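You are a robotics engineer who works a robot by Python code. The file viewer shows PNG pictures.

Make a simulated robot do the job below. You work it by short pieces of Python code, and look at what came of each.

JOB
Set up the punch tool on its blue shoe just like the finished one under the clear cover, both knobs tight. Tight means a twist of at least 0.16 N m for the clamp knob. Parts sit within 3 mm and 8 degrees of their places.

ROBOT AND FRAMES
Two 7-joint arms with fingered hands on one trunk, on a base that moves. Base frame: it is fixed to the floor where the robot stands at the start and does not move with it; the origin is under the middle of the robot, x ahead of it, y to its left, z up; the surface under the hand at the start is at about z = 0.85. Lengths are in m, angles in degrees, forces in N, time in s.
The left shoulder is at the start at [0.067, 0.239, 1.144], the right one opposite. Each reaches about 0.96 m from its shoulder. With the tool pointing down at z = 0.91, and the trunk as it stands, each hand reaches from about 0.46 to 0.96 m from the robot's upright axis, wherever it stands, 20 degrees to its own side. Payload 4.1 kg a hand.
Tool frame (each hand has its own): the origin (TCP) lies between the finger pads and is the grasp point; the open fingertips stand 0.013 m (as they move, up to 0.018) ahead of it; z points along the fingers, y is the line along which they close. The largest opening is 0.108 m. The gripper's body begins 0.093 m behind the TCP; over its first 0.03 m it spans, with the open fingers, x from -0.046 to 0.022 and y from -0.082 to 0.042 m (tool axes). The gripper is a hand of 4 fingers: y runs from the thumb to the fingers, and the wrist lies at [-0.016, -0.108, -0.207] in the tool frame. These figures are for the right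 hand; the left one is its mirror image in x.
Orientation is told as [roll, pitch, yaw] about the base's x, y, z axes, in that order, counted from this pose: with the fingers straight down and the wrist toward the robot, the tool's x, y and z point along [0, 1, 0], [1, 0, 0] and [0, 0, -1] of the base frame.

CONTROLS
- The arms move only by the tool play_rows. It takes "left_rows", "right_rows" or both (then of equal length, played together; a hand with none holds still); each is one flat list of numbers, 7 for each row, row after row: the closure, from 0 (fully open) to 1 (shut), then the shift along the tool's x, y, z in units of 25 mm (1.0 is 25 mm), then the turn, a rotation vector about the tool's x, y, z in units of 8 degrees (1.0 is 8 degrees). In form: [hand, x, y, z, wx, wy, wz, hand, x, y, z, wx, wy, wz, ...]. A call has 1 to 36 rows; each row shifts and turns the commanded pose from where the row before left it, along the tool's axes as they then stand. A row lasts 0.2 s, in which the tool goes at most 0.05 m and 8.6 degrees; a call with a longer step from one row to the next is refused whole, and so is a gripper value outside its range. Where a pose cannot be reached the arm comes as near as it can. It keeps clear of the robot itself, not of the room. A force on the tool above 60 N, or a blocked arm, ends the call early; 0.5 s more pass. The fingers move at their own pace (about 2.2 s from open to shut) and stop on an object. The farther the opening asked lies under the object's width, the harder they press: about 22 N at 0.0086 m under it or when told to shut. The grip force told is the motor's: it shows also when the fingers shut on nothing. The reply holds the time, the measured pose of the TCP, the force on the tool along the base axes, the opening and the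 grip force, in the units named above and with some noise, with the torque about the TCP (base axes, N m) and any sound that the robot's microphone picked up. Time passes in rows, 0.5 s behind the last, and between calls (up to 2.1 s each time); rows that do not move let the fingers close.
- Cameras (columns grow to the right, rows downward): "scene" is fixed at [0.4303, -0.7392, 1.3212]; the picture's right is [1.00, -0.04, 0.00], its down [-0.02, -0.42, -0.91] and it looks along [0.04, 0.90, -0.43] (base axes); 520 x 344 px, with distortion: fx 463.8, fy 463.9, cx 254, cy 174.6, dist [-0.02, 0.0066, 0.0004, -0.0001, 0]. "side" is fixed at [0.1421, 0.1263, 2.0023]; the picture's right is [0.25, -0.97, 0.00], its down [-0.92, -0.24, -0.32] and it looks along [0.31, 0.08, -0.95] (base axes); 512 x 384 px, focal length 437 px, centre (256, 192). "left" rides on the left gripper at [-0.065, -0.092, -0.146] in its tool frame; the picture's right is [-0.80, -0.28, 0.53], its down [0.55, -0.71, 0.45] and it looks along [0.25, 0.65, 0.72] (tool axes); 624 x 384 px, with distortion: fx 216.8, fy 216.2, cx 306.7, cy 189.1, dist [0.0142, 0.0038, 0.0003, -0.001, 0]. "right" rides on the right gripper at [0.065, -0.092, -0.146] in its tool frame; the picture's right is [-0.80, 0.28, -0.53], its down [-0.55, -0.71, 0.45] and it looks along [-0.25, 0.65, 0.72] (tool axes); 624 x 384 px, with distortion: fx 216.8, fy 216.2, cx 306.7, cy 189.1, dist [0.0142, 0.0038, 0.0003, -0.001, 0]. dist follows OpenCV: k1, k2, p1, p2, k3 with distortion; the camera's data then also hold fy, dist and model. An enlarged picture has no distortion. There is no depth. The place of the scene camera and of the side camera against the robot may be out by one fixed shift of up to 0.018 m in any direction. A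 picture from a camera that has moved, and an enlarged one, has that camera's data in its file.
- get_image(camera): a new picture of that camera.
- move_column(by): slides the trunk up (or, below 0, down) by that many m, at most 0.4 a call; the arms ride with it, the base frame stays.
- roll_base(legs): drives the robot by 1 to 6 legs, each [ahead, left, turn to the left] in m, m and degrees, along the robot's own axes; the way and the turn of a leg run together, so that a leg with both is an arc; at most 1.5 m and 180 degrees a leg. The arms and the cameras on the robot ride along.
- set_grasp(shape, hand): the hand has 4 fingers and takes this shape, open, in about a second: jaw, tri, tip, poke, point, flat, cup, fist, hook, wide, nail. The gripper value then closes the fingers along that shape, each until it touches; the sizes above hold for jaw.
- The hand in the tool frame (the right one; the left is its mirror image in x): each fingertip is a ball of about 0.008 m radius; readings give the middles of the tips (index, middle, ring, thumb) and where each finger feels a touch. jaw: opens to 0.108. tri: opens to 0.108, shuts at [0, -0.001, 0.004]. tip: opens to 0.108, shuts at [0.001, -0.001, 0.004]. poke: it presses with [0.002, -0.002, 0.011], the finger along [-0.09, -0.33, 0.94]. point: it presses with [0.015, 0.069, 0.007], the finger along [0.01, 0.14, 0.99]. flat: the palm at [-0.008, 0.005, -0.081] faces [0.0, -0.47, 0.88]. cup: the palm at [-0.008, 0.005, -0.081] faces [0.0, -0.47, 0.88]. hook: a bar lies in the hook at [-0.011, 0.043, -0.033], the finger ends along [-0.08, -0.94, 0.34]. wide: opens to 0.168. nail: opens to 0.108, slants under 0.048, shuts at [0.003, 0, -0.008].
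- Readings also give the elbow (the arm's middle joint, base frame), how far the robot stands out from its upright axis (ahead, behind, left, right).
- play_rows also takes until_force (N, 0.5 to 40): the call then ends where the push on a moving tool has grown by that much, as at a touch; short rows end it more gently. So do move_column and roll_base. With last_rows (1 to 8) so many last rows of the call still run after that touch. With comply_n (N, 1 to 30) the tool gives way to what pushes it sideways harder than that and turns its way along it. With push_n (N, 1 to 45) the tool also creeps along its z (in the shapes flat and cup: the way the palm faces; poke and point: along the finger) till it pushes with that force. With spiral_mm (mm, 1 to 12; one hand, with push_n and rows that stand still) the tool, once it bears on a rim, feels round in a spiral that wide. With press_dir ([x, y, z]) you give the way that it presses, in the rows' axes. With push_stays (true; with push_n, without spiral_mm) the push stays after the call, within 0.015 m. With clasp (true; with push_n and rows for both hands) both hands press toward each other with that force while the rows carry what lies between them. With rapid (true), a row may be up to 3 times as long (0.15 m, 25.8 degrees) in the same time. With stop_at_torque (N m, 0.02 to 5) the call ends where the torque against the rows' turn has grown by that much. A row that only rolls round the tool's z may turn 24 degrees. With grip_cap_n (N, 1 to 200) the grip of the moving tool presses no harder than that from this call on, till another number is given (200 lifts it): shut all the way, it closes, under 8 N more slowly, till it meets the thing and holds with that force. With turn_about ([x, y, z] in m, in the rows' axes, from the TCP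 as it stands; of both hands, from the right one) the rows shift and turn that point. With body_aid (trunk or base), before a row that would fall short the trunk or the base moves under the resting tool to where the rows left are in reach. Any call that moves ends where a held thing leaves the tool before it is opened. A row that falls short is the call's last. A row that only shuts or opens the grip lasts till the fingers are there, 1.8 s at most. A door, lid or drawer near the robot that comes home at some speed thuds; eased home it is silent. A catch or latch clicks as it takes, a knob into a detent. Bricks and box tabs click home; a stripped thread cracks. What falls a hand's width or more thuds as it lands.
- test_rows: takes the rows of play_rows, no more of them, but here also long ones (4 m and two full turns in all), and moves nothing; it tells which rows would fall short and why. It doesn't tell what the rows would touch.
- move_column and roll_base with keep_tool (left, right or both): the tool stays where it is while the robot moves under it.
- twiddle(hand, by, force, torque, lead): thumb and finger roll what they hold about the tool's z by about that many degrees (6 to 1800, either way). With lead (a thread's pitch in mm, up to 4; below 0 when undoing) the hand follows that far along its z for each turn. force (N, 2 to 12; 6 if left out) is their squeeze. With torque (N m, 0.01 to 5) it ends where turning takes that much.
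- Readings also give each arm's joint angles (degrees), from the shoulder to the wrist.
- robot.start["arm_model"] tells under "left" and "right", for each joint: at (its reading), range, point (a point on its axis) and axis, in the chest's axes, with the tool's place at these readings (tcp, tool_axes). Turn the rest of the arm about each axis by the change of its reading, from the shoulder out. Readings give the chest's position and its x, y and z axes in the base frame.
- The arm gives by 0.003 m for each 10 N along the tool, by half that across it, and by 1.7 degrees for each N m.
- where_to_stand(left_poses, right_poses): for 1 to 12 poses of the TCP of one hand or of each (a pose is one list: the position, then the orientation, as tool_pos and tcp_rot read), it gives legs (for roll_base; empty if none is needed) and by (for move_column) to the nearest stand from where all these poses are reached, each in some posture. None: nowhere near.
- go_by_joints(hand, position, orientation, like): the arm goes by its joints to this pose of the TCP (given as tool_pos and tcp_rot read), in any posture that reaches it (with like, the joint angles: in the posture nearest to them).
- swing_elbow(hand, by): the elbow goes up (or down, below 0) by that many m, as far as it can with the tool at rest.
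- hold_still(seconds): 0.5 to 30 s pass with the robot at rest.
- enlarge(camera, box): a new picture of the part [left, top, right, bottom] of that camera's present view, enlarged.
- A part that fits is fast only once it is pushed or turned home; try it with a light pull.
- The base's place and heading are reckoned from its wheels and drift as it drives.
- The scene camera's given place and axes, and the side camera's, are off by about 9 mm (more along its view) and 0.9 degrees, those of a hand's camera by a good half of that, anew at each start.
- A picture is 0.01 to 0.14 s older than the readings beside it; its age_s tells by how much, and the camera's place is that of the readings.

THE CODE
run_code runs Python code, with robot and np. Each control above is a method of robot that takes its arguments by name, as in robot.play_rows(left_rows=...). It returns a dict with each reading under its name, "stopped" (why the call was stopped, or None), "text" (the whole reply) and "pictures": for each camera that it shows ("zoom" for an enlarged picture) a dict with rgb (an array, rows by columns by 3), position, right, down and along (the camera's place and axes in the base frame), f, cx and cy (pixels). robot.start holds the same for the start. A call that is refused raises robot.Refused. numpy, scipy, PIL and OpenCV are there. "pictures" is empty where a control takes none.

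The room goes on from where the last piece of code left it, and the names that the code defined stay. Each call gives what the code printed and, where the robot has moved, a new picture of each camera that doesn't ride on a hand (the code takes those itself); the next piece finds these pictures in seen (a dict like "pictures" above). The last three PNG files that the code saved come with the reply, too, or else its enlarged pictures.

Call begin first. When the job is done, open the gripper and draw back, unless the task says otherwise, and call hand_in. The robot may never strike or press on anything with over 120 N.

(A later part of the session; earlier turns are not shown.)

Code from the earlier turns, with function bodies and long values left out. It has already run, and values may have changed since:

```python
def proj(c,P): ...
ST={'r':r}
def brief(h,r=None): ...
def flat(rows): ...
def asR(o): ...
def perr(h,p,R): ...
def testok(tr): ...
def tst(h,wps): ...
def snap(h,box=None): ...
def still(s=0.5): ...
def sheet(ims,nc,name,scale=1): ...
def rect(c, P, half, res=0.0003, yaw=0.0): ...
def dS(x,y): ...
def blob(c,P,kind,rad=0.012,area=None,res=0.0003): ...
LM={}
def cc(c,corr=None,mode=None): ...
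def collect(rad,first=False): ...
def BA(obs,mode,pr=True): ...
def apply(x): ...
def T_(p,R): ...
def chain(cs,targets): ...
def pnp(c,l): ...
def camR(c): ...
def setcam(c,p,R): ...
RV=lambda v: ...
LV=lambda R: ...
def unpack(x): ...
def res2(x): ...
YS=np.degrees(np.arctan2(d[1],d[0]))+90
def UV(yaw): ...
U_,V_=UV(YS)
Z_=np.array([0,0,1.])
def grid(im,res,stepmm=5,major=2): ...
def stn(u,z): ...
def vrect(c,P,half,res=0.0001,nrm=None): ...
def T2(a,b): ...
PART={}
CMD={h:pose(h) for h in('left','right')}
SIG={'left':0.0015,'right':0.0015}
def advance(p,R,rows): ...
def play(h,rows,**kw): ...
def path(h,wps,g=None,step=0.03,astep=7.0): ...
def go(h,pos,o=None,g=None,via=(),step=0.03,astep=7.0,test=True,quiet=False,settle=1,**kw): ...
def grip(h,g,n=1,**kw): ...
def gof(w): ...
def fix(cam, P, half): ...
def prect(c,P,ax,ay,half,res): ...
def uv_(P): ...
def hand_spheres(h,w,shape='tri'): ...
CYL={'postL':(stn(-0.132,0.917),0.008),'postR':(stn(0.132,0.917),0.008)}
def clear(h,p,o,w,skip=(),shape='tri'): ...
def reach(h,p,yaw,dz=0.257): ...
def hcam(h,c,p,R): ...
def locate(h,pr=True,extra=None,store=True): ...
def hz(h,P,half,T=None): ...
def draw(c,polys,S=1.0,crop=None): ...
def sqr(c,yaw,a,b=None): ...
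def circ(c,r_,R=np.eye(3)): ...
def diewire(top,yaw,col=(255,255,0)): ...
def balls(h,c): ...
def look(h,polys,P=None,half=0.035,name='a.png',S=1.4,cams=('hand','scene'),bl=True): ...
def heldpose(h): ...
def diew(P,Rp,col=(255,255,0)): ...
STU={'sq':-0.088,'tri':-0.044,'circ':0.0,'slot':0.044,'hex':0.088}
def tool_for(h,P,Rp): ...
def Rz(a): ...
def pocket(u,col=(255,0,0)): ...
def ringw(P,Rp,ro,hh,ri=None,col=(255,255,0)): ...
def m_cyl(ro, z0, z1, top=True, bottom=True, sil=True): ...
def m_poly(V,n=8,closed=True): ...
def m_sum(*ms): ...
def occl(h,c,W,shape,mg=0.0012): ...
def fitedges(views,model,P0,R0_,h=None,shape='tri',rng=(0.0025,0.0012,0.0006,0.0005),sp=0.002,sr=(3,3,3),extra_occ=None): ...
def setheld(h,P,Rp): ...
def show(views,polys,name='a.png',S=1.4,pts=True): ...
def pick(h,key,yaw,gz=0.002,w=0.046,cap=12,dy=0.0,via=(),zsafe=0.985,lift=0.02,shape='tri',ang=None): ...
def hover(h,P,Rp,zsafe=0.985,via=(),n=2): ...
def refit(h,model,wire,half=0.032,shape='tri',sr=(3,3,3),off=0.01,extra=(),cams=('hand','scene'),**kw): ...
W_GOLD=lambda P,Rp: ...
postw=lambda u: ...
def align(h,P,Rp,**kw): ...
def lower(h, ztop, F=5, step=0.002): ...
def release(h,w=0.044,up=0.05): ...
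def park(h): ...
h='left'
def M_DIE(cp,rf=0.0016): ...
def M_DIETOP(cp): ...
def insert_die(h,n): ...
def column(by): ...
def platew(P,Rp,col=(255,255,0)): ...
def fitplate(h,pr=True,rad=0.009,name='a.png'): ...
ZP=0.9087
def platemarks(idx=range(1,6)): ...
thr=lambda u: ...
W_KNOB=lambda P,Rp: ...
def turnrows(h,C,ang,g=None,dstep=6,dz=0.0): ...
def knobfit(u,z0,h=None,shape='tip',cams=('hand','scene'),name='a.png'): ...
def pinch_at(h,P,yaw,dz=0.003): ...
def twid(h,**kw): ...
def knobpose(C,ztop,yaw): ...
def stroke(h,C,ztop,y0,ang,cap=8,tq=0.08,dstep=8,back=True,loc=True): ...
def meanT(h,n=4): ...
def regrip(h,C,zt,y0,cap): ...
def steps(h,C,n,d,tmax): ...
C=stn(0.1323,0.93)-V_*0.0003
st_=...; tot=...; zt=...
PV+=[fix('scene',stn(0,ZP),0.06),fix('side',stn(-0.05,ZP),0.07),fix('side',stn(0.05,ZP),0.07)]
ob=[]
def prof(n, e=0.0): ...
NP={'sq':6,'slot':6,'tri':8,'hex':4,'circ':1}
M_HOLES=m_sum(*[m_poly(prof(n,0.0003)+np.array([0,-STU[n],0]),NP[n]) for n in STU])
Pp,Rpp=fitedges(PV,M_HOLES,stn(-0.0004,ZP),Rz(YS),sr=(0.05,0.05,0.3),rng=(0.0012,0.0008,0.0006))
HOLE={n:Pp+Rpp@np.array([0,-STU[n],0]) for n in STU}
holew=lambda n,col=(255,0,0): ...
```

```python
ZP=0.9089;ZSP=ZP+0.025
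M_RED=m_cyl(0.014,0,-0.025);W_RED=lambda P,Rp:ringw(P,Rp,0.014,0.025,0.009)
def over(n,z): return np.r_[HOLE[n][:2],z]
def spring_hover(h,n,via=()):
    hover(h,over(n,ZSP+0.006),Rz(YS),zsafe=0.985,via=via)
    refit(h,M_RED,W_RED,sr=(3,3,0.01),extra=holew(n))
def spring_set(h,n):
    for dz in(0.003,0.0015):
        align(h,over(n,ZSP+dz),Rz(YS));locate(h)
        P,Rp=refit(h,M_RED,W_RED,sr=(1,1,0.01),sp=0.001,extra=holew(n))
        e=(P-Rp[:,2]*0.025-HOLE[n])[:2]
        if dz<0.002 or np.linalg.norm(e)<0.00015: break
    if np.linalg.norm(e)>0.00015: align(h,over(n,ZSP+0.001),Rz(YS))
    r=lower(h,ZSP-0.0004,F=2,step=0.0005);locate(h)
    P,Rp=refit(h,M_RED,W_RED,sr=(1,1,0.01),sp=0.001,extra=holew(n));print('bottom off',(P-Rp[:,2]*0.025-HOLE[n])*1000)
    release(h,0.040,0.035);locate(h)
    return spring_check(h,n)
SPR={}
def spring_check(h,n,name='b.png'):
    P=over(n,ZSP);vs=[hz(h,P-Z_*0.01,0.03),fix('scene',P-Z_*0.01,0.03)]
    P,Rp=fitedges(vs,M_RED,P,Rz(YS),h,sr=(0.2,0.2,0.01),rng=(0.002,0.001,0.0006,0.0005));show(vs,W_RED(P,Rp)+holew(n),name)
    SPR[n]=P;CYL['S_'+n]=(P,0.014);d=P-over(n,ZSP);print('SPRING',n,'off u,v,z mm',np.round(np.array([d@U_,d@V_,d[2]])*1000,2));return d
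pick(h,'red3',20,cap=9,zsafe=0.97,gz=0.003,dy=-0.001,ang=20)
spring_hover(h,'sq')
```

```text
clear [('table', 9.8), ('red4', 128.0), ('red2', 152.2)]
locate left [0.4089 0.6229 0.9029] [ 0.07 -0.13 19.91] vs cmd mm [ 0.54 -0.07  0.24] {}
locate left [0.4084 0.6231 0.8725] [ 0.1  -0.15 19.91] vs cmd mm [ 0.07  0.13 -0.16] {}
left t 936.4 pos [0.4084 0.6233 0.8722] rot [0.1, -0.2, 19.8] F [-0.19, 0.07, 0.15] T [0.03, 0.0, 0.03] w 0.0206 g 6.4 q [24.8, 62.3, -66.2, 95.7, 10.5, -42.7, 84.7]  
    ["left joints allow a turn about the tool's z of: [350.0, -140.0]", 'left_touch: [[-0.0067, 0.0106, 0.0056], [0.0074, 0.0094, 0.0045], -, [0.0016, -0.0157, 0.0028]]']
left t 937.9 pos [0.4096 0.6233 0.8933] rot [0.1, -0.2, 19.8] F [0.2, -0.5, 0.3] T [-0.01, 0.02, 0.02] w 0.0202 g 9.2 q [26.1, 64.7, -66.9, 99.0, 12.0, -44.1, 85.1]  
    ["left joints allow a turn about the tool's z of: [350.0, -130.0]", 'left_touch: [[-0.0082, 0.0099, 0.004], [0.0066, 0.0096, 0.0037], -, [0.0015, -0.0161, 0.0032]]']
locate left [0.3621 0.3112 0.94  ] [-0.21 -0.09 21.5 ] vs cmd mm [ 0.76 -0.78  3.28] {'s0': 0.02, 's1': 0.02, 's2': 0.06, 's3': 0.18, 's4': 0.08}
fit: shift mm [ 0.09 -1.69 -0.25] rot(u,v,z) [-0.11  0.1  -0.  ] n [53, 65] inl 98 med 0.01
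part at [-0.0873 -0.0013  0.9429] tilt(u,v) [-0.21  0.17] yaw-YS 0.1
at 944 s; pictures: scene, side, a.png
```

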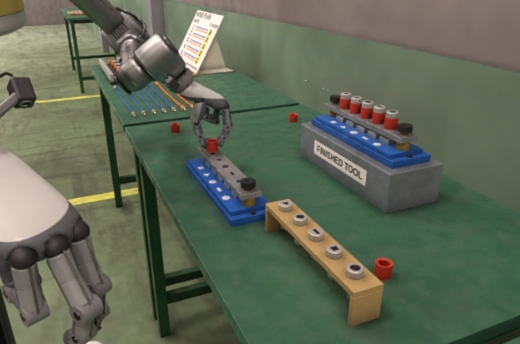

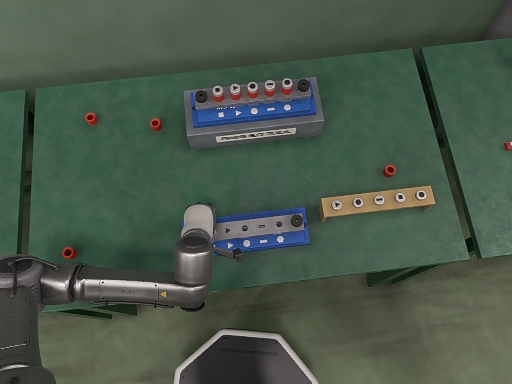

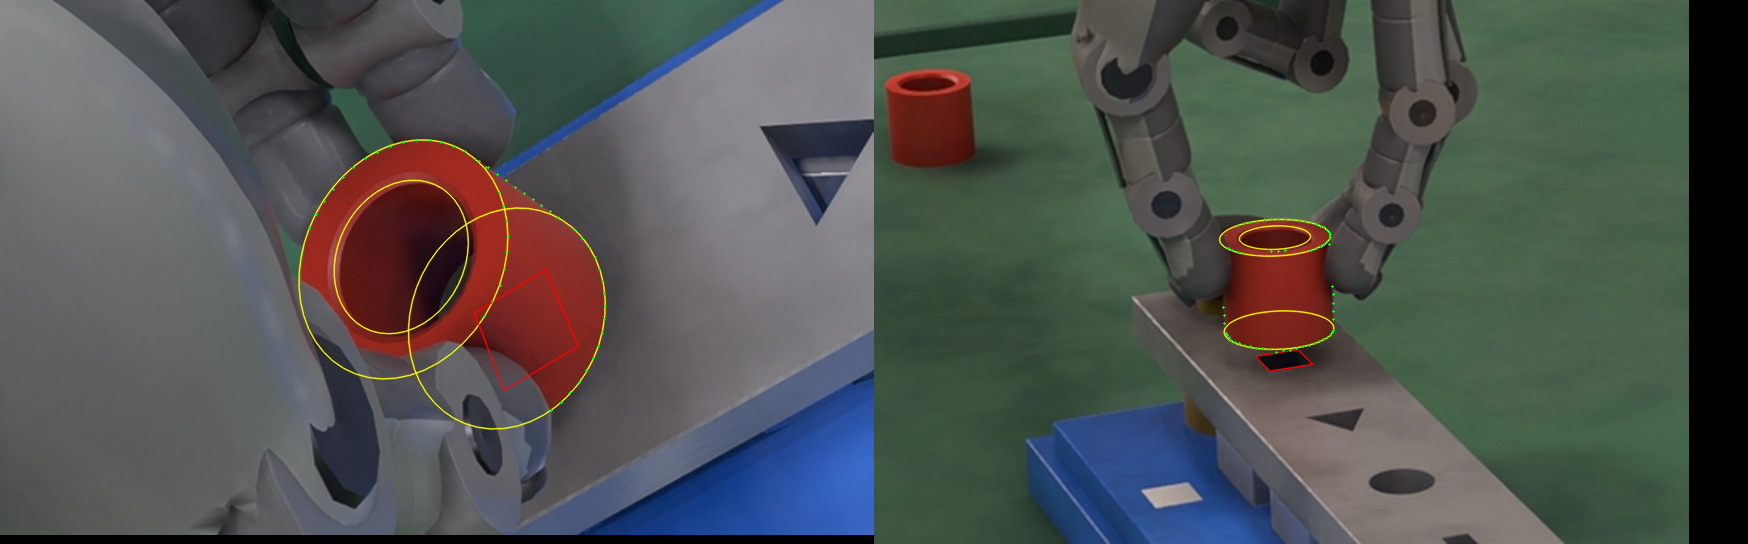

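```python
d=spring_set(h,'sq')
```

```text
locate left [0.3629 0.3127 0.9336] [ 0.31 -0.26 21.47] vs cmd mm [-0.06  0.05 -0.44] {'f0': 0.04, 'f1': 0.04, 's0': 0.05, 's1': 0.05, 's2': 0.08, 's3': 0.14, 's4': 0.13}
fit: shift mm [ 0.04 -0.11 -0.02] rot(u,v,z) [ 0.53  0.04 -0.  ] n [54, 63] inl 103 med 0.01
part at [-0.0884 -0.0002  0.9364] tilt(u,v) [ 0.35 -0.53] yaw-YS 0.08
locate left [0.3625 0.313  0.9317] [-0.05  0.01 21.48] vs cmd mm [-0.47  0.31 -0.76] {'f0': 0.03, 'f1': 0.09, 's0': 0.06, 's1': 0.01, 's2': 0.07, 's3': 0.12, 's4': 0.15}
fit: shift mm [-0.03  0.51 -0.12] rot(u,v,z) [-0.98  1.57 -0.  ] n [52, 61] inl 93 med 0.0
part at [-0.0889  0.0002  0.9345] tilt(u,v) [1.57 0.72] yaw-YS 0.09
left t 950.1 pos [0.3628 0.312  0.9303] rot [-1.7, -0.3, 21.2] F [0.0, -0.7, 1.1] T [0.02, -0.02, 0.0] w 0.0186 g 9.3 q [32.6, 39.0, -79.5, 120.2, 0.5, -89.8, 100.6]  
    ["left joints allow a turn about the tool's z of: [360.0, -40.0]", 'left_touch: [[-0.0069, 0.0099, 0.0047], [0.0077, 0.01, 0.0045], -, [0.0014, -0.0152, 0.0023]]']
part top z 0.9335 asked 0.9335000000000001
locate left [0.3625 0.3123 0.9312] [-1.6  -0.38 21.15] vs cmd mm [-0.08 -0.2   0.41] {'f0': 0.1, 'f1': 0.2, 's0': 0.16, 's1': 0.06, 's2': 0.03, 's3': 0.13, 's4': 0.15}
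fit: shift mm [0.12 0.02 0.35] rot(u,v,z) [-0.28  0.05 -0.  ] n [52, 62] inl 97 med 0.01
part at [-0.0881 -0.0001  0.9343] tilt(u,v) [0.07 0.61] yaw-YS -0.26
bottom off [-0.2638 -0.3576  0.3233]
left t 952.3 pos [0.3628 0.312  0.93  ] rot [-1.7, -0.3, 21.2] F [0.06, 0.27, 0.51] T [-0.01, 0.0, 0.02] w 0.0411 g 0.1 q [32.6, 39.0, -79.5, 120.1, 0.6, -89.8, 100.6]  
    ["left joints allow a turn about the tool's z of: [360.0, -40.0]"]
locate left [0.3624 0.3126 0.9662] [-1.58 -0.32 21.18] vs cmd mm [-0.07  0.34  0.07] {'f0': 0.07, 'f1': 0.03, 'f3': 0.02, 's0': 0.12, 's1': 0.02, 's2': 0.05, 's3': 0.17, 's4': 0.14}
fit: shift mm [ 0.18 -0.27  0.17] rot(u,v,z) [-0.    0.01 -0.  ] n [73, 85] inl 139 med 0.01
SPRING sq off u,v,z mm [ 0.18 -0.27  0.17]
at 955 s; pictures: scene, side, a.png, b.png
```

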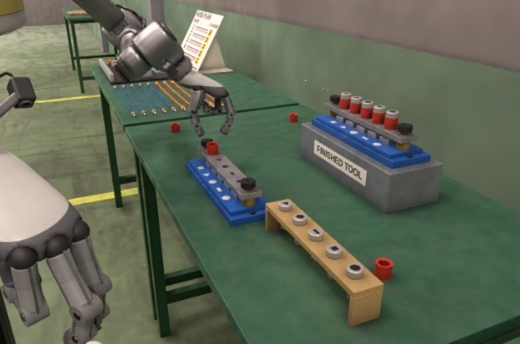

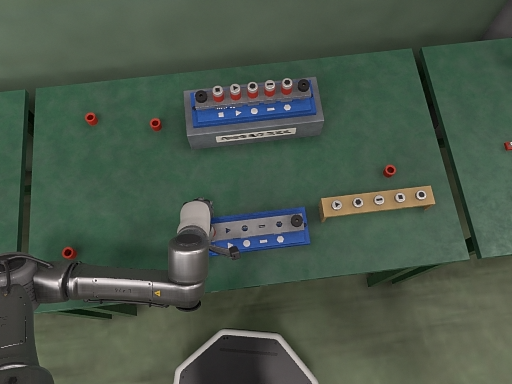

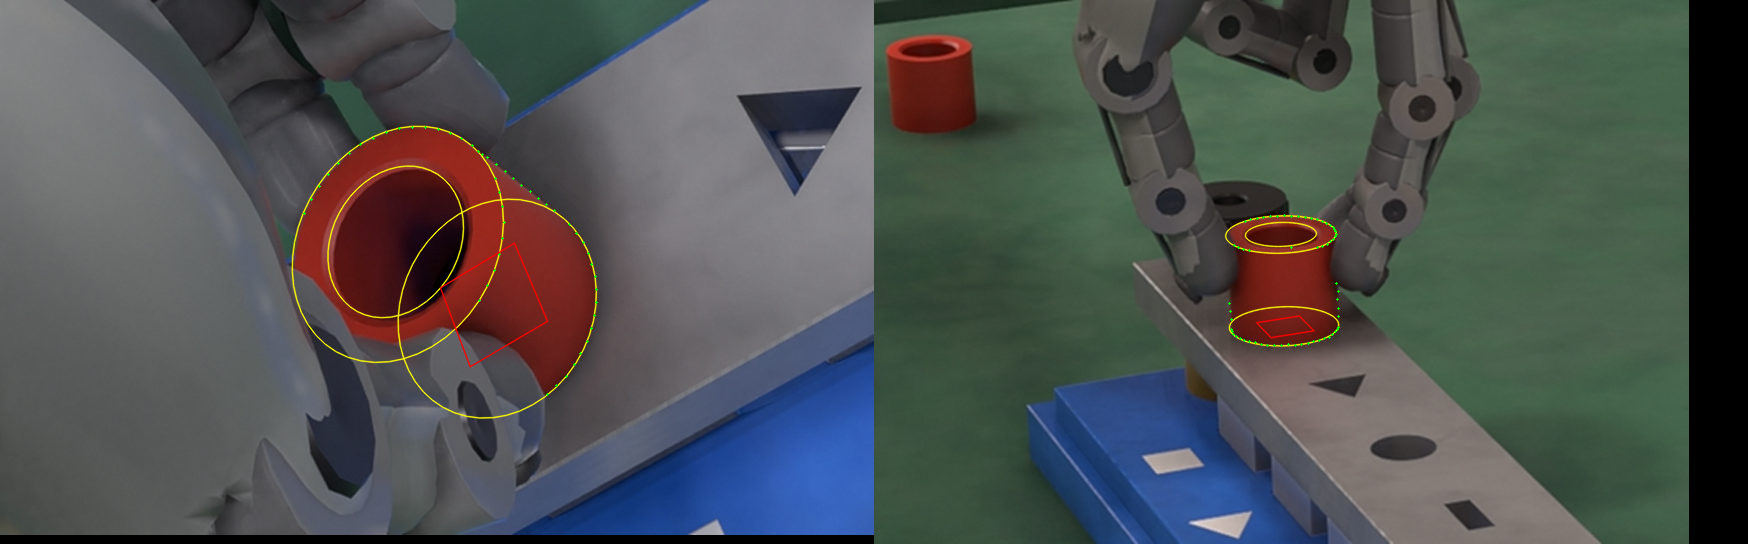

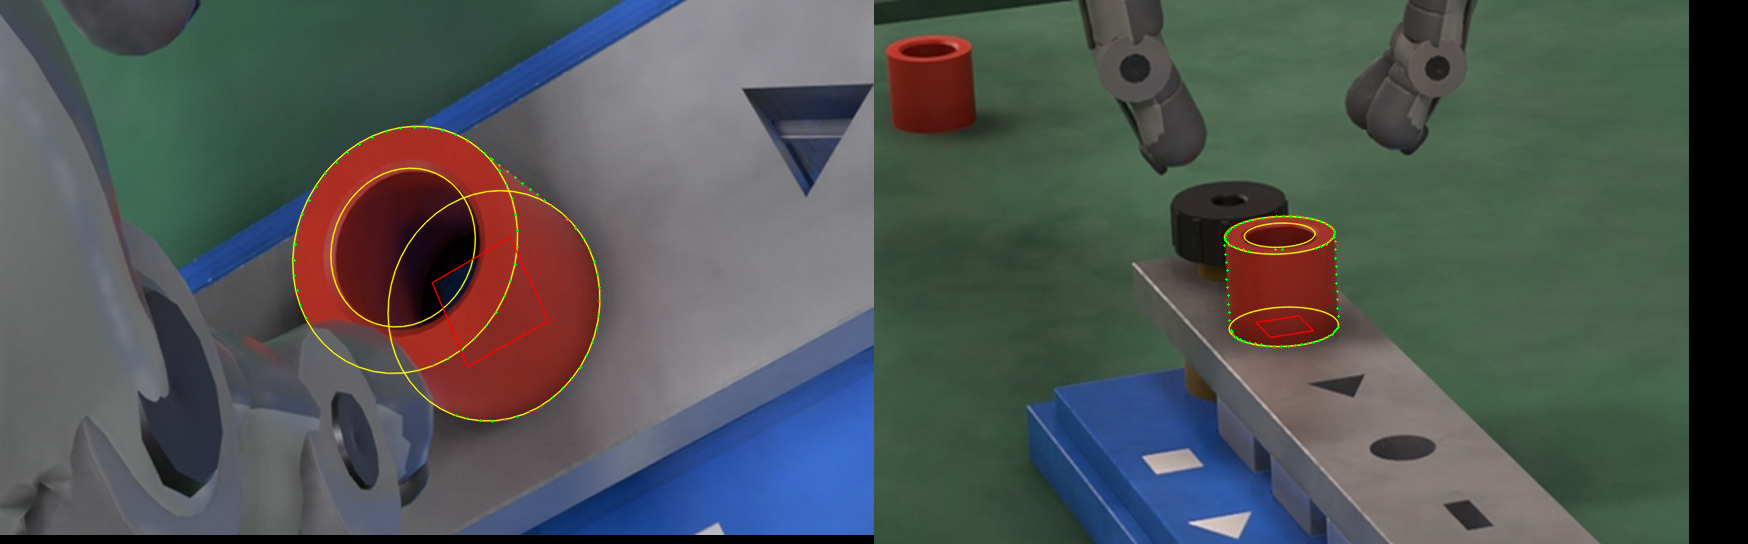

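```python
pick(h,'red4',35,cap=9,zsafe=0.975,gz=0.003,dy=-0.0015,ang=35)
spring_hover(h,'tri')
d=spring_set(h,'tri')
```

```text
clear [('table', 9.8), ('K_L', 225.3), ('plate', 226.8)]
locate left [0.2249 0.6585 0.9018] [-0.28 -0.23 34.95] vs cmd mm [-0.27  0.02 -0.95] {}
locate left [0.2254 0.6584 0.8718] [-0.01  0.13 34.94] vs cmd mm [ 0.2  -0.02 -0.87] {}
left t 964.1 pos [0.2251 0.6574 0.8723] rot [0.0, 0.1, 34.9] F [-0.13, 0.22, 0.07] T [0.01, 0.03, 0.01] w 0.0201 g 6.5 q [6.0, 77.4, -67.3, 111.5, -9.2, -48.7, 115.1]  
    ["left joints allow a turn about the tool's z of: [340.0, -100.0]", 'left_touch: [[-0.0068, 0.0115, 0.0047], [0.0061, 0.0119, 0.0038], -, [-0.0006, -0.0144, 0.0028]]']
left t 965.6 pos [0.2251 0.6598 0.892 ] rot [0.0, 0.1, 34.9] F [0.3, 0.0, 0.3] T [0.01, 0.01, 0.01] w 0.0206 g 9.4 q [6.9, 80.3, -67.9, 114.9, -7.9, -49.6, 115.4]  
    ["left joints allow a turn about the tool's z of: [340.0, -100.0]", 'left_touch: [[-0.0071, 0.012, 0.004], [0.0059, 0.012, 0.0031], -, [0.0, -0.0148, 0.0032]]']
locate left [0.3794 0.2708 0.9376] [-0.15  0.12 21.37] vs cmd mm [ 1.44 -0.31  0.68] {'f0': 0.02, 'f1': 0.0, 's0': 0.08, 's1': 0.04, 's2': 0.11, 's3': 0.19, 's4': 0.07}
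fit: shift mm [0.42 0.43 0.67] rot(u,v,z) [ 0.11 -0.59  0.  ] n [55, 60] inl 103 med 0.01
part at [-0.0432  0.0017  0.9413] tilt(u,v) [-0.74  0.01] yaw-YS -0.13
locate left [0.3772 0.272  0.9332] [ 0.77 -0.21 21.81] vs cmd mm [-0.2   0.65 -0.03] {'f0': 0.03, 'f1': 0.04, 's0': 0.08, 's1': 0.08, 's2': 0.08, 's3': 0.22, 's4': 0.08}
fit: shift mm [ 0.   -0.02 -0.  ] rot(u,v,z) [ 0.57 -0.37 -0.  ] n [55, 62] inl 110 med 0.01
part at [-0.0451  0.      0.9369] tilt(u,v) [-0.19 -0.89] yaw-YS 0.32
locate left [0.3769 0.271  0.9316] [ 0.9   0.95 21.33] vs cmd mm [-0.43 -0.41 -0.18] {'f0': 0.1, 'f1': 0.12, 'f2': 0.03, 's0': 0.07, 's1': 0.1, 's2': 0.13, 's3': 0.19, 's4': 0.12}
fit: shift mm [0.01 0.22 0.01] rot(u,v,z) [-0.48 -0.01  0.  ] n [54, 64] inl 112 med 0.01
part at [-0.0442 -0.0003  0.9352] tilt(u,v) [-0.07  0.75] yaw-YS -0.16
left t 978.6 pos [0.3768 0.2713 0.9296] rot [1.2, 0.2, 21.3] F [0.0, -0.5, 0.4] T [0.0, -0.03, 0.02] w 0.0205 g 9.2 q [36.7, 31.8, -81.2, 115.6, 3.9, -95.1, 100.9]  
    ["left joints allow a turn about the tool's z of: [360.0, -30.0]", 'left_touch: [[-0.0073, 0.0116, 0.0043], [0.0055, 0.0119, 0.004], -, [-0.0008, -0.0147, 0.0032]]']
part top z 0.9335 asked 0.9335000000000001
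locate left [0.3775 0.2717 0.9301] [ 1.13  0.29 21.32] vs cmd mm [0.32 0.33 0.28] {'f0': 0.07, 'f1': 0.13, 's0': 0.09, 's1': 0.07, 's2': 0.14, 's3': 0.18, 's4': 0.11}
fit: shift mm [ 0.23 -0.14  0.5 ] rot(u,v,z) [-0.71  0.24  0.  ] n [55, 67] inl 104 med 0.01
part at [-0.0444  0.0003  0.9343] tilt(u,v) [0.39 0.8 ] yaw-YS -0.17
bottom off [-0.107   0.0987  0.3377]
left t 980.6 pos [0.3773 0.271  0.9302] rot [1.2, 0.2, 21.3] F [-0.33, 0.06, 0.44] T [-0.02, 0.02, 0.0] w 0.0405 g 0.1 q [36.7, 31.6, -81.2, 115.5, 3.9, -95.1, 100.9]  
    ["left joints allow a turn about the tool's z of: [360.0, -30.0]"]
locate left [0.3776 0.271  0.9644] [ 1.16  0.31 21.35] vs cmd mm [ 0.11 -0.65 -0.67] {'f0': 0.1, 'f1': 0.08, 'f3': 0.08, 's0': 0.09, 's1': 0.04, 's2': 0.03, 's3': 0.09, 's4': 0.12}
fit: shift mm [ 0.78 -0.33  0.19] rot(u,v,z) [-0.02  0.02  0.  ] n [78, 83] inl 150 med 0.07
SPRING tri off u,v,z mm [ 0.78 -0.33  0.19]
at 983 s; pictures: scene, side, a.png, b.png
```

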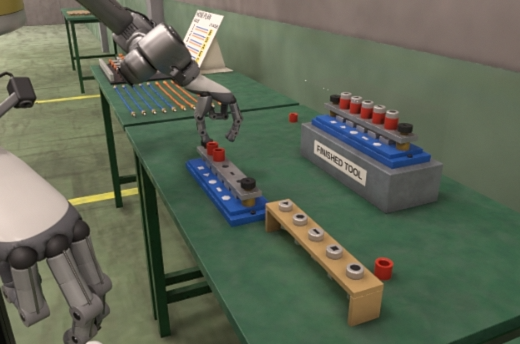

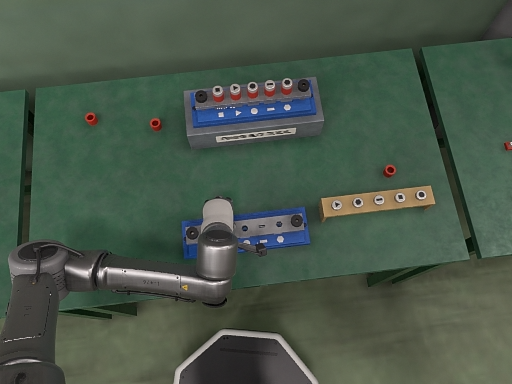

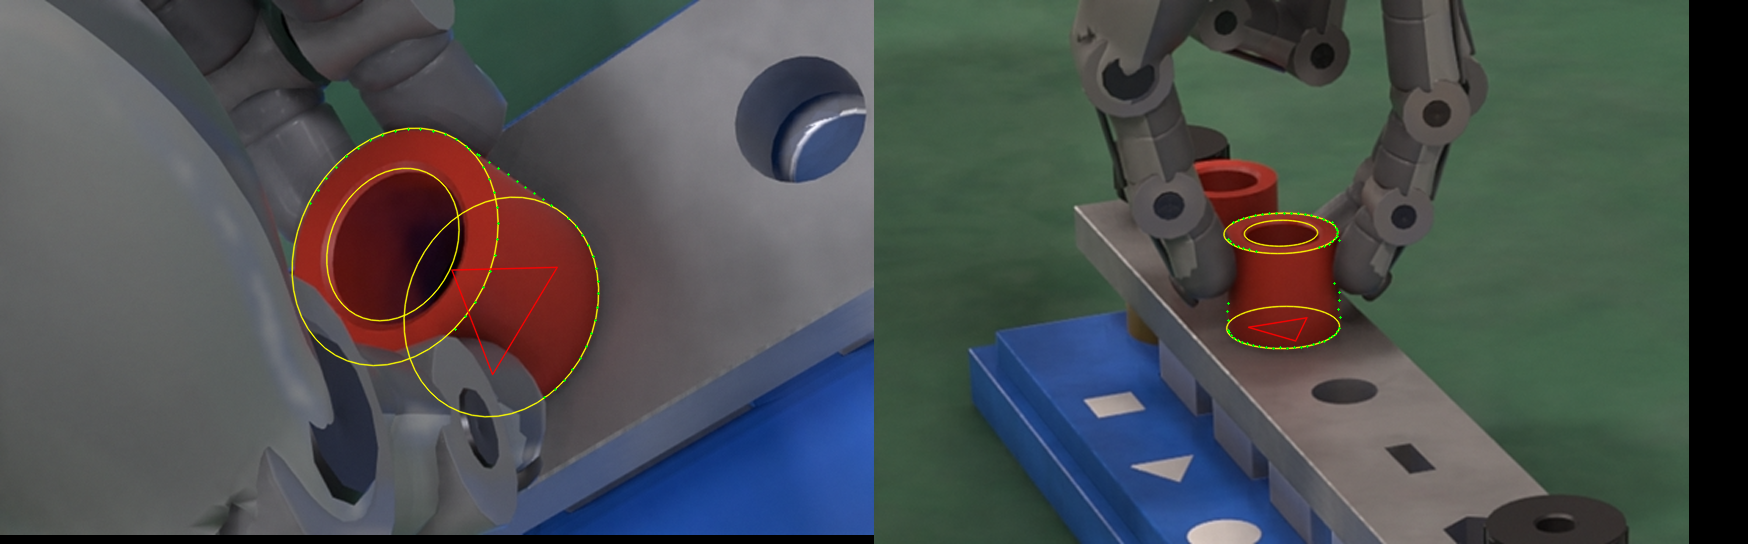

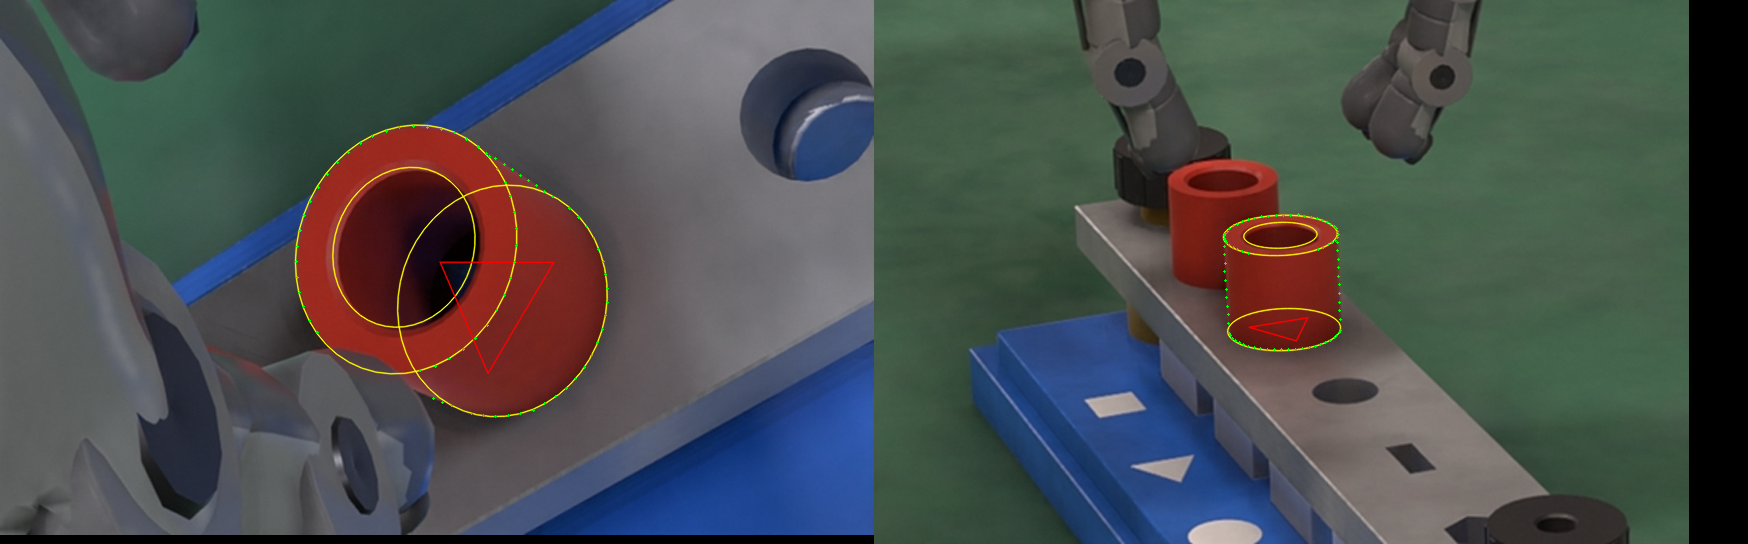

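```python
for k in('red1','red2'):
    for yaw in(-10,0,10,25,40):
        print(k,yaw,clear(h,PART[k],yaw,0.046,(k,'table')),clear(h,PART[k]+Z_*0.05,yaw,0.046,(k,'table'))[0],[(dz,(reach(h,PART[k],yaw,dz) or [None])[0]) for dz in(0.257,0.18,0.1)])
print(ST['r']['chest position'],ST['r']['trunk travel left (down, up)'])
```

```text
red1 -10 [('ped', 46.0), ('red2', 141.5), ('plate', 218.0)] ('ped', 46.0) [(0.257, 41), (0.18, 58), (0.1, 61)]
red1 0 [('ped', 42.2), ('red2', 141.1), ('K_L', 216.5)] ('ped', 43.0) [(0.257, 44), (0.18, 58), (0.1, 59)]
red1 10 [('ped', 22.0), ('red2', 140.6), ('K_L', 219.3)] ('ped', 23.2) [(0.257, 45), (0.18, 56), (0.1, 55)]
red1 25 [('ped', -7.6), ('red2', 134.2), ('K_L', 219.8)] ('ped', -5.0) [(0.257, 44), (0.18, 53), (0.1, 47)]
red1 40 [('ped', -28.0), ('red2', 130.4), ('K_L', 213.0)] ('ped', -17.3) [(0.257, 39), (0.18, 48), (0.1, 39)]
red2 -10 [('red1', 145.1), ('ped', 232.1), ('shoe', 329.5)] ('red1', 154.5) [(0.257, None), (0.18, None), (0.1, 38)]
red2 0 [('red1', 153.2), ('ped', 220.1), ('shoe', 319.4)] ('red1', 159.7) [(0.257, None), (0.18, 25), (0.1, 47)]
red2 10 [('red1', 158.9), ('ped', 201.1), ('shoe', 313.2)] ('red1', 165.2) [(0.257, None), (0.18, 37), (0.1, 52)]
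red2 25 [('red1', 154.7), ('ped', 175.7), ('shoe', 311.6)] ('red1', 168.0) [(0.257, None), (0.18, 42), (0.1, 55)]
red2 40 [('red1', 140.8), ('ped', 155.3), ('shoe', 319.5)] ('ped', 155.6) [(0.257, None), (0.18, 40), (0.1, 54)]
[-0.0945, 0.1195, 1.4076] [-0.914, 0.026]
at 983 s; pictures: none, as the robot has not moved
```

```python
pick(h,'red1',-5,cap=9,zsafe=0.98,gz=0.003,dy=-0.0012,ang=-5,via=[([0.45,0.56,0.98],-5)])
spring_hover(h,'circ',via=[([0.45,0.56,0.985],None)])
d=spring_set(h,'circ')
```

```text
clear [('table', 9.8), ('ped', 49.4), ('red2', 140.6)]
locate left [0.6342 0.5595 0.9021] [-0.17 -0.22 -4.92] vs cmd mm [-0.41 -0.05 -0.57] {}
locate left [0.6344 0.5603 0.8729] [-0.17 -0.2  -4.9 ] vs cmd mm [-0.28  0.72  0.23] {}
left t 993.1 pos [0.6331 0.5592 0.8729] rot [0.1, 0.4, -4.7] F [0.07, 0.18, 0.27] T [0.0, 0.02, 0.0] w 0.0211 g 6.6 q [57.3, 37.3, -88.9, 51.1, 67.0, -19.4, 29.6]  
    ["left joints allow a turn about the tool's z of: [0.0, 0.0]", 'left_touch: [[-0.0069, 0.0092, 0.004], [0.0057, 0.0108, 0.0043], -, [-0.0002, -0.0163, 0.0025]]']
left t 994.6 pos [0.6335 0.5588 0.8933] rot [0.1, 0.4, -4.7] F [0.1, 0.6, -0.1] T [-0.03, 0.02, 0.01] w 0.0199 g 8.6 q [57.8, 40.1, -87.7, 55.9, 63.3, -21.6, 33.2]  
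    ["left joints allow a turn about the tool's z of: [0.0, -80.0]", 'left_touch: [[-0.0077, 0.0097, 0.0042], [0.0057, 0.0103, 0.0038], -, [0.0, -0.0162, 0.0025]]']
locate left [0.3941 0.2295 0.9366] [ 0.37  0.1  21.47] vs cmd mm [ 0.27 -0.53 -0.31] {'f0': 0.01, 'f1': 0.13, 'f3': 0.21, 'k0': 0.06, 's0': 0.27, 's1': 0.17, 's2': 0.13, 's3': 0.14, 's4': 0.15}
fit: shift mm [ 0.1  -1.78 -0.88] rot(u,v,z) [-0.53  2.11  0.  ] n [53, 66] inl 111 med 0.01
part at [ 0.0003 -0.0017  0.9387] tilt(u,v) [2.47 0.63] yaw-YS -0.01
locate left [0.3954 0.2304 0.9357] [-2.22 -0.55 21.5 ] vs cmd mm [-0.09 -0.3   0.92] {'f0': 0.07, 'f1': 0.13, 'f3': 0.1, 'k0': 0.06, 's0': 0.2, 's1': 0.11, 's2': 0.17, 's3': 0.13, 's4': 0.09}
fit: shift mm [0.01 0.02 0.08] rot(u,v,z) [ 0.02 -0.02  0.  ] n [52, 65] inl 109 med 0.0
part at [-0.0002 -0.0001  0.9379] tilt(u,v) [-0.14 -0.05] yaw-YS -0.01
locate left [0.3958 0.2308 0.9336] [-2.22 -0.55 21.49] vs cmd mm [0.34 0.05 0.35] {'f0': 0.16, 'f1': 0.11, 'f3': 0.11, 'k0': 0.01, 's0': 0.28, 's1': 0.11, 's2': 0.14, 's3': 0.15, 's4': 0.06}
fit: shift mm [-0.02 -0.04 -0.05] rot(u,v,z) [0.11 0.04 0.  ] n [52, 65] inl 108 med 0.01
part at [-0.0004  0.0004  0.9357] tilt(u,v) [-0.1  -0.15] yaw-YS -0.02
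left t 1008.8 pos [0.3938 0.2305 0.9315] rot [-2.3, -0.6, 21.5] F [0.4, -0.3, 1.6] T [0.01, 0.0, 0.02] w 0.0192 g 8.6 q [39.4, 27.4, -82.8, 111.9, 4.0, -93.5, 104.8]  
    ["left joints allow a turn about the tool's z of: [360.0, -30.0]", 'left_touch: [[-0.0077, 0.01, 0.0044], [0.006, 0.01, 0.0044], -, [0.0002, -0.0161, 0.0026]]']
part top z 0.9335 asked 0.9335000000000001
locate left [0.3953 0.2307 0.9317] [-2.22 -0.55 21.5 ] vs cmd mm [-0.2  -0.01  0.33] {'f0': 0.09, 'f1': 0.09, 'f3': 0.15, 'k0': 0.11, 's0': 0.24, 's1': 0.19, 's2': 0.13, 's3': 0.11, 's4': 0.11}
fit: shift mm [-0.03  0.08  0.26] rot(u,v,z) [-0.12  0.1   0.  ] n [52, 65] inl 107 med 0.01
part at [-0.0005 -0.0001  0.9341] tilt(u,v) [ 0.01 -0.04] yaw-YS -0.0
bottom off [-0.1333  0.0538  0.1547]
left t 1011.0 pos [0.3957 0.2319 0.9309] rot [-2.3, -0.6, 21.5] F [0.19, -0.08, 0.67] T [0.01, 0.0, 0.0] w 0.0388 g 0.0 q [39.4, 27.5, -82.8, 111.7, 3.9, -93.4, 104.8]  
    ["left joints allow a turn about the tool's z of: [360.0, -30.0]"]
locate left [0.3963 0.2306 0.9658] [-2.23 -0.54 21.49] vs cmd mm [ 1.05 -0.17 -0.9 ] {'f0': 0.16, 'f1': 0.08, 'f3': 0.1, 'k0': 0.13, 's0': 0.09, 's1': 0.04, 's2': 0.15, 's3': 0.04, 's4': 0.18}
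fit: shift mm [-0.39 -0.15  0.22] rot(u,v,z) [-0.08  0.05 -0.  ] n [70, 85] inl 146 med 0.08
SPRING circ off u,v,z mm [-0.39 -0.15  0.22]
at 1014 s; pictures: scene, side, a.png, b.png
```

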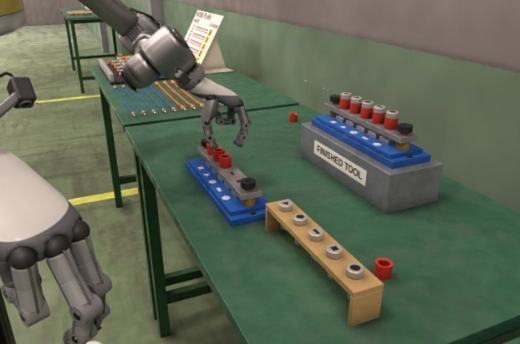

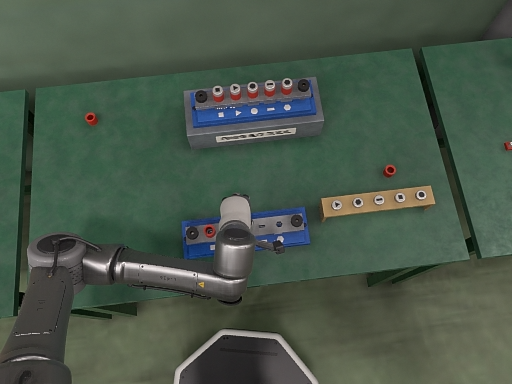

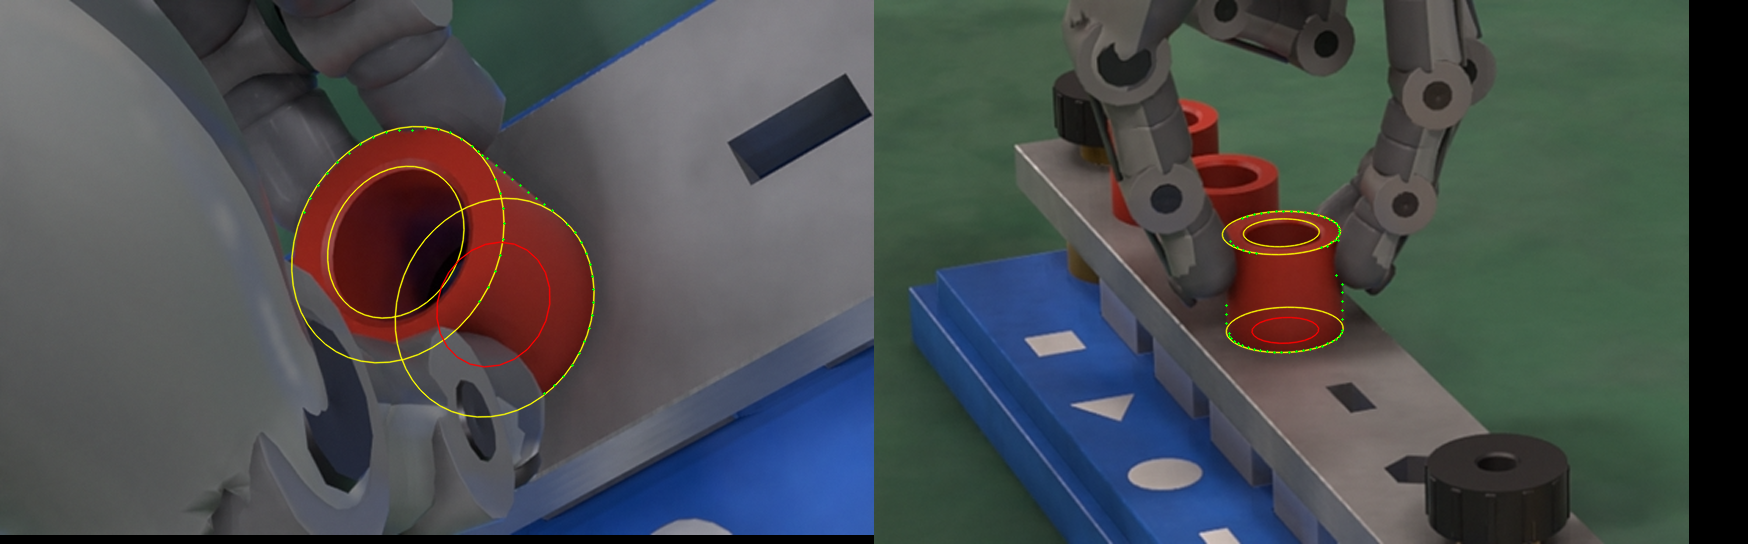

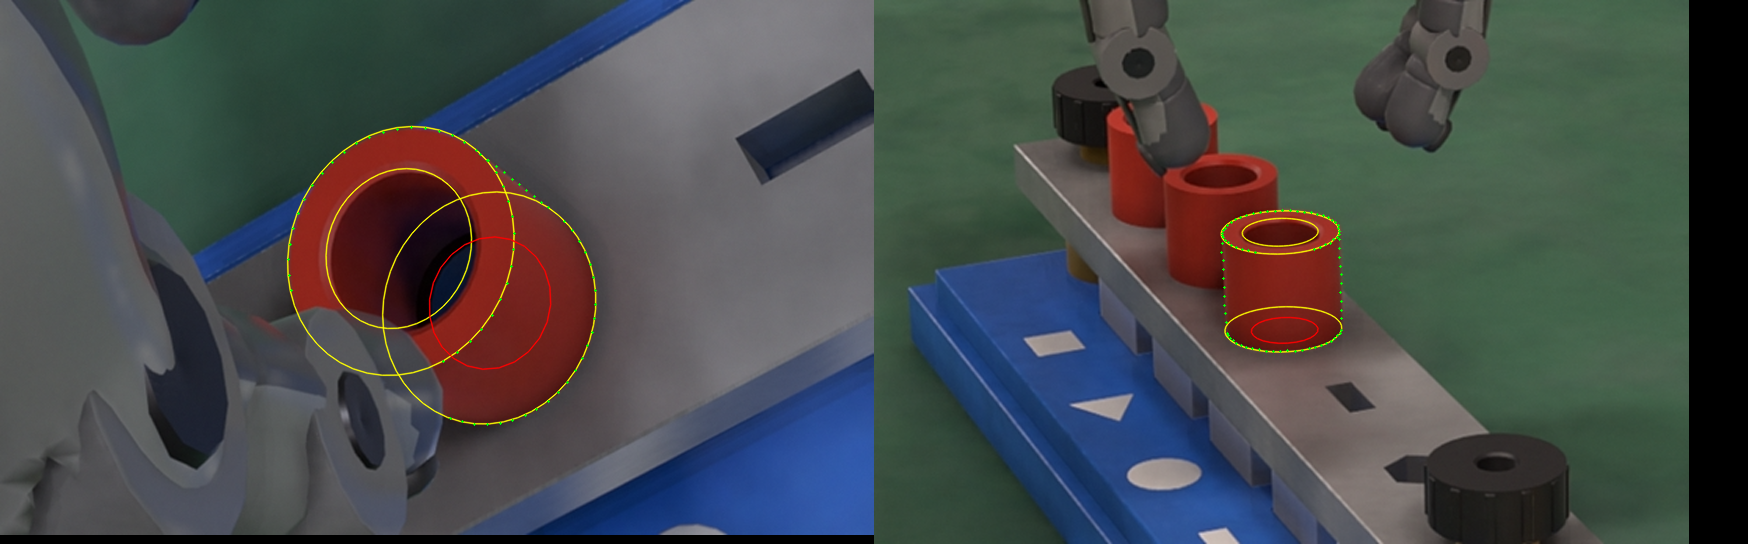

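```python
p,R=CMD[h]
go(h,[0.47,0.66,1.09],25,via=[([p[0],p[1],0.985],None),([0.42,0.5,1.0],20)],quiet=True)
column(-0.12)
pick(h,'red2',25,cap=9,zsafe=0.96,gz=0.003,dy=-0.0012,ang=25)
go(h,[0.47,0.64,0.92],25,step=0.02,quiet=True)
column(0.12)
spring_hover(h,'slot',via=[([0.42,0.48,0.99],20)])
d=spring_set(h,'slot')
```

```text
left [0.47 0.66 0.97] [0.4681 0.6589 0.9705]
right [ 0.27 -0.42  0.93] [ 0.2701 -0.4206  0.9289]
clear [('table', 9.8), ('ped', 175.7), ('shoe', 311.1)]
locate left [0.6029 0.7458 0.9023] [ 0.29  0.14 25.3 ] vs cmd mm [-2.49 -0.57 -0.37] {}
locate left [0.6052 0.7461 0.8733] [ 0.06 -0.04 24.91] vs cmd mm [-0.21 -0.26  0.6 ] {}
left t 1026.8 pos [0.6054 0.7459 0.8737] rot [0.1, -0.1, 24.8] F [0.12, -0.22, 0.36] T [-0.04, 0.0, -0.01] w 0.0191 g 6.8 q [53.4, 52.6, -68.0, 58.3, 53.7, -39.2, 47.8]  
    ["left joints allow a turn about the tool's z of: [10.0, -60.0]", 'left_touch: [[-0.0083, 0.0112, 0.0045], [0.007, 0.0117, 0.0035], -, [0.0007, -0.0136, 0.0032]]']
left t 1028.2 pos [0.6062 0.7457 0.8924] rot [0.1, -0.1, 24.8] F [-0.1, -0.2, -1.2] T [-0.01, 0.02, 0.03] w 0.0187 g 8.4 q [54.5, 54.3, -68.8, 60.7, 54.3, -40.3, 48.7]  
    ["left joints allow a turn about the tool's z of: [20.0, -60.0]", 'left_touch: [[-0.0089, 0.0119, 0.0045], [0.007, 0.0108, 0.0037], -, [0.0007, -0.0142, 0.0032]]']
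left [0.47 0.64 1.04] [0.4708 0.6398 1.04  ]
right [ 0.27 -0.42  1.05] [ 0.2721 -0.4207  1.0483]
locate left [0.4097 0.1887 0.9398] [-0.02  0.17 21.  ] vs cmd mm [-0.07 -0.14  2.26] {'f0': 0.12, 'f1': 0.1, 'f3': 0.05, 'k0': 0.12, 's0': 0.03, 's1': 0.17, 's2': 0.37, 's3': 0.07, 's4': 0.18}
fit: shift mm [ 0.34 -0.56 -0.64] rot(u,v,z) [-0.56  1.12 -0.  ] n [55, 61] inl 106 med 0.07
part at [ 0.044  -0.0006  0.9415] tilt(u,v) [1.04 0.78] yaw-YS -0.39
locate left [0.4098 0.1895 0.9356] [-1.29 -0.47 21.48] vs cmd mm [-0.37  0.13  0.46] {'f0': 0.05, 'f1': 0.22, 'f3': 0.14, 'k0': 0.06, 's0': 0.1, 's1': 0.23, 's2': 0.42, 's3': 0.11, 's4': 0.19}
fit: shift mm [-0.12  0.23  0.1 ] rot(u,v,z) [-1.11 -0.68 -0.  ] n [54, 63] inl 109 med 0.01
part at [0.0432 0.     0.9375] tilt(u,v) [-0.91  1.25] yaw-YS 0.06
locate left [0.4108 0.1897 0.9341] [-0.44 -2.04 21.47] vs cmd mm [0.74 0.49 0.48] {'f0': 0.14, 'f1': 0.1, 'f3': 0.05, 'f4': 0.05, 'k0': 0.11, 's0': 0.1, 's1': 0.13, 's2': 0.37, 's3': 0.06, 's4': 0.28}
fit: shift mm [-0.08 -0.44 -0.  ] rot(u,v,z) [ 1.23 -0.34  0.  ] n [54, 64] inl 108 med 0.01
part at [0.0433 0.0005 0.9359] tilt(u,v) [-0.4  -1.55] yaw-YS 0.09
left t 1045.5 pos [0.409  0.1897 0.9319] rot [0.2, -0.8, 21.5] F [0.2, -0.4, 2.2] T [-0.02, 0.0, 0.01] w 0.0179 g 9.3 q [42.3, 20.2, -83.2, 105.9, 6.1, -96.9, 104.2]  
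    ["left joints allow a turn about the tool's z of: [310.0, -30.0]", 'left_touch: [[-0.0081, 0.0114, 0.0049], [0.0067, 0.0108, 0.0038], -, [0.0013, -0.0148, 0.0029]]']
part top z 0.9335 asked 0.9335000000000001
locate left [0.4096 0.1892 0.9321] [ 0.2  -0.72 21.44] vs cmd mm [-0.78 -0.06  0.46] {'f0': 0.29, 'f1': 0.13, 'f3': 0.36, 'k0': 0.02, 's0': 0.11, 's1': 0.19, 's2': 0.36, 's3': 0.13, 's4': 0.22}
fit: shift mm [0.02 0.22 0.12] rot(u,v,z) [ 0.06 -0.26 -0.  ] n [55, 63] inl 112 med 0.0
part at [ 0.0434 -0.0004  0.9341] tilt(u,v) [-0.02 -0.29] yaw-YS 0.06
bottom off [-0.4498  0.0296  0.1497]
left t 1047.7 pos [0.409  0.1898 0.9314] rot [0.2, -0.8, 21.5] F [0.28, -0.21, 0.7] T [-0.02, 0.04, -0.02] w 0.0402 g 0.1 q [42.3, 20.2, -83.3, 105.8, 6.1, -96.8, 104.2]  
    ["left joints allow a turn about the tool's z of: [310.0, -30.0]"]
locate left [0.4101 0.1892 0.9664] [ 0.18 -0.78 21.45] vs cmd mm [ 0.42 -0.03 -0.67] {'f0': 0.04, 'f1': 0.15, 'f3': 0.04, 'k0': 0.16, 'k1': 0.05, 's0': 0.07, 's1': 0.08, 's2': 0.18, 's3': 0.08, 's4': 0.13}
fit: shift mm [-0.38 -0.51  0.2 ] rot(u,v,z) [-0.04  0.04 -0.  ] n [73, 87] inl 149 med 0.07
SPRING slot off u,v,z mm [-0.38 -0.51  0.2 ]
at 1050 s; pictures: scene, side, a.png, b.png
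```

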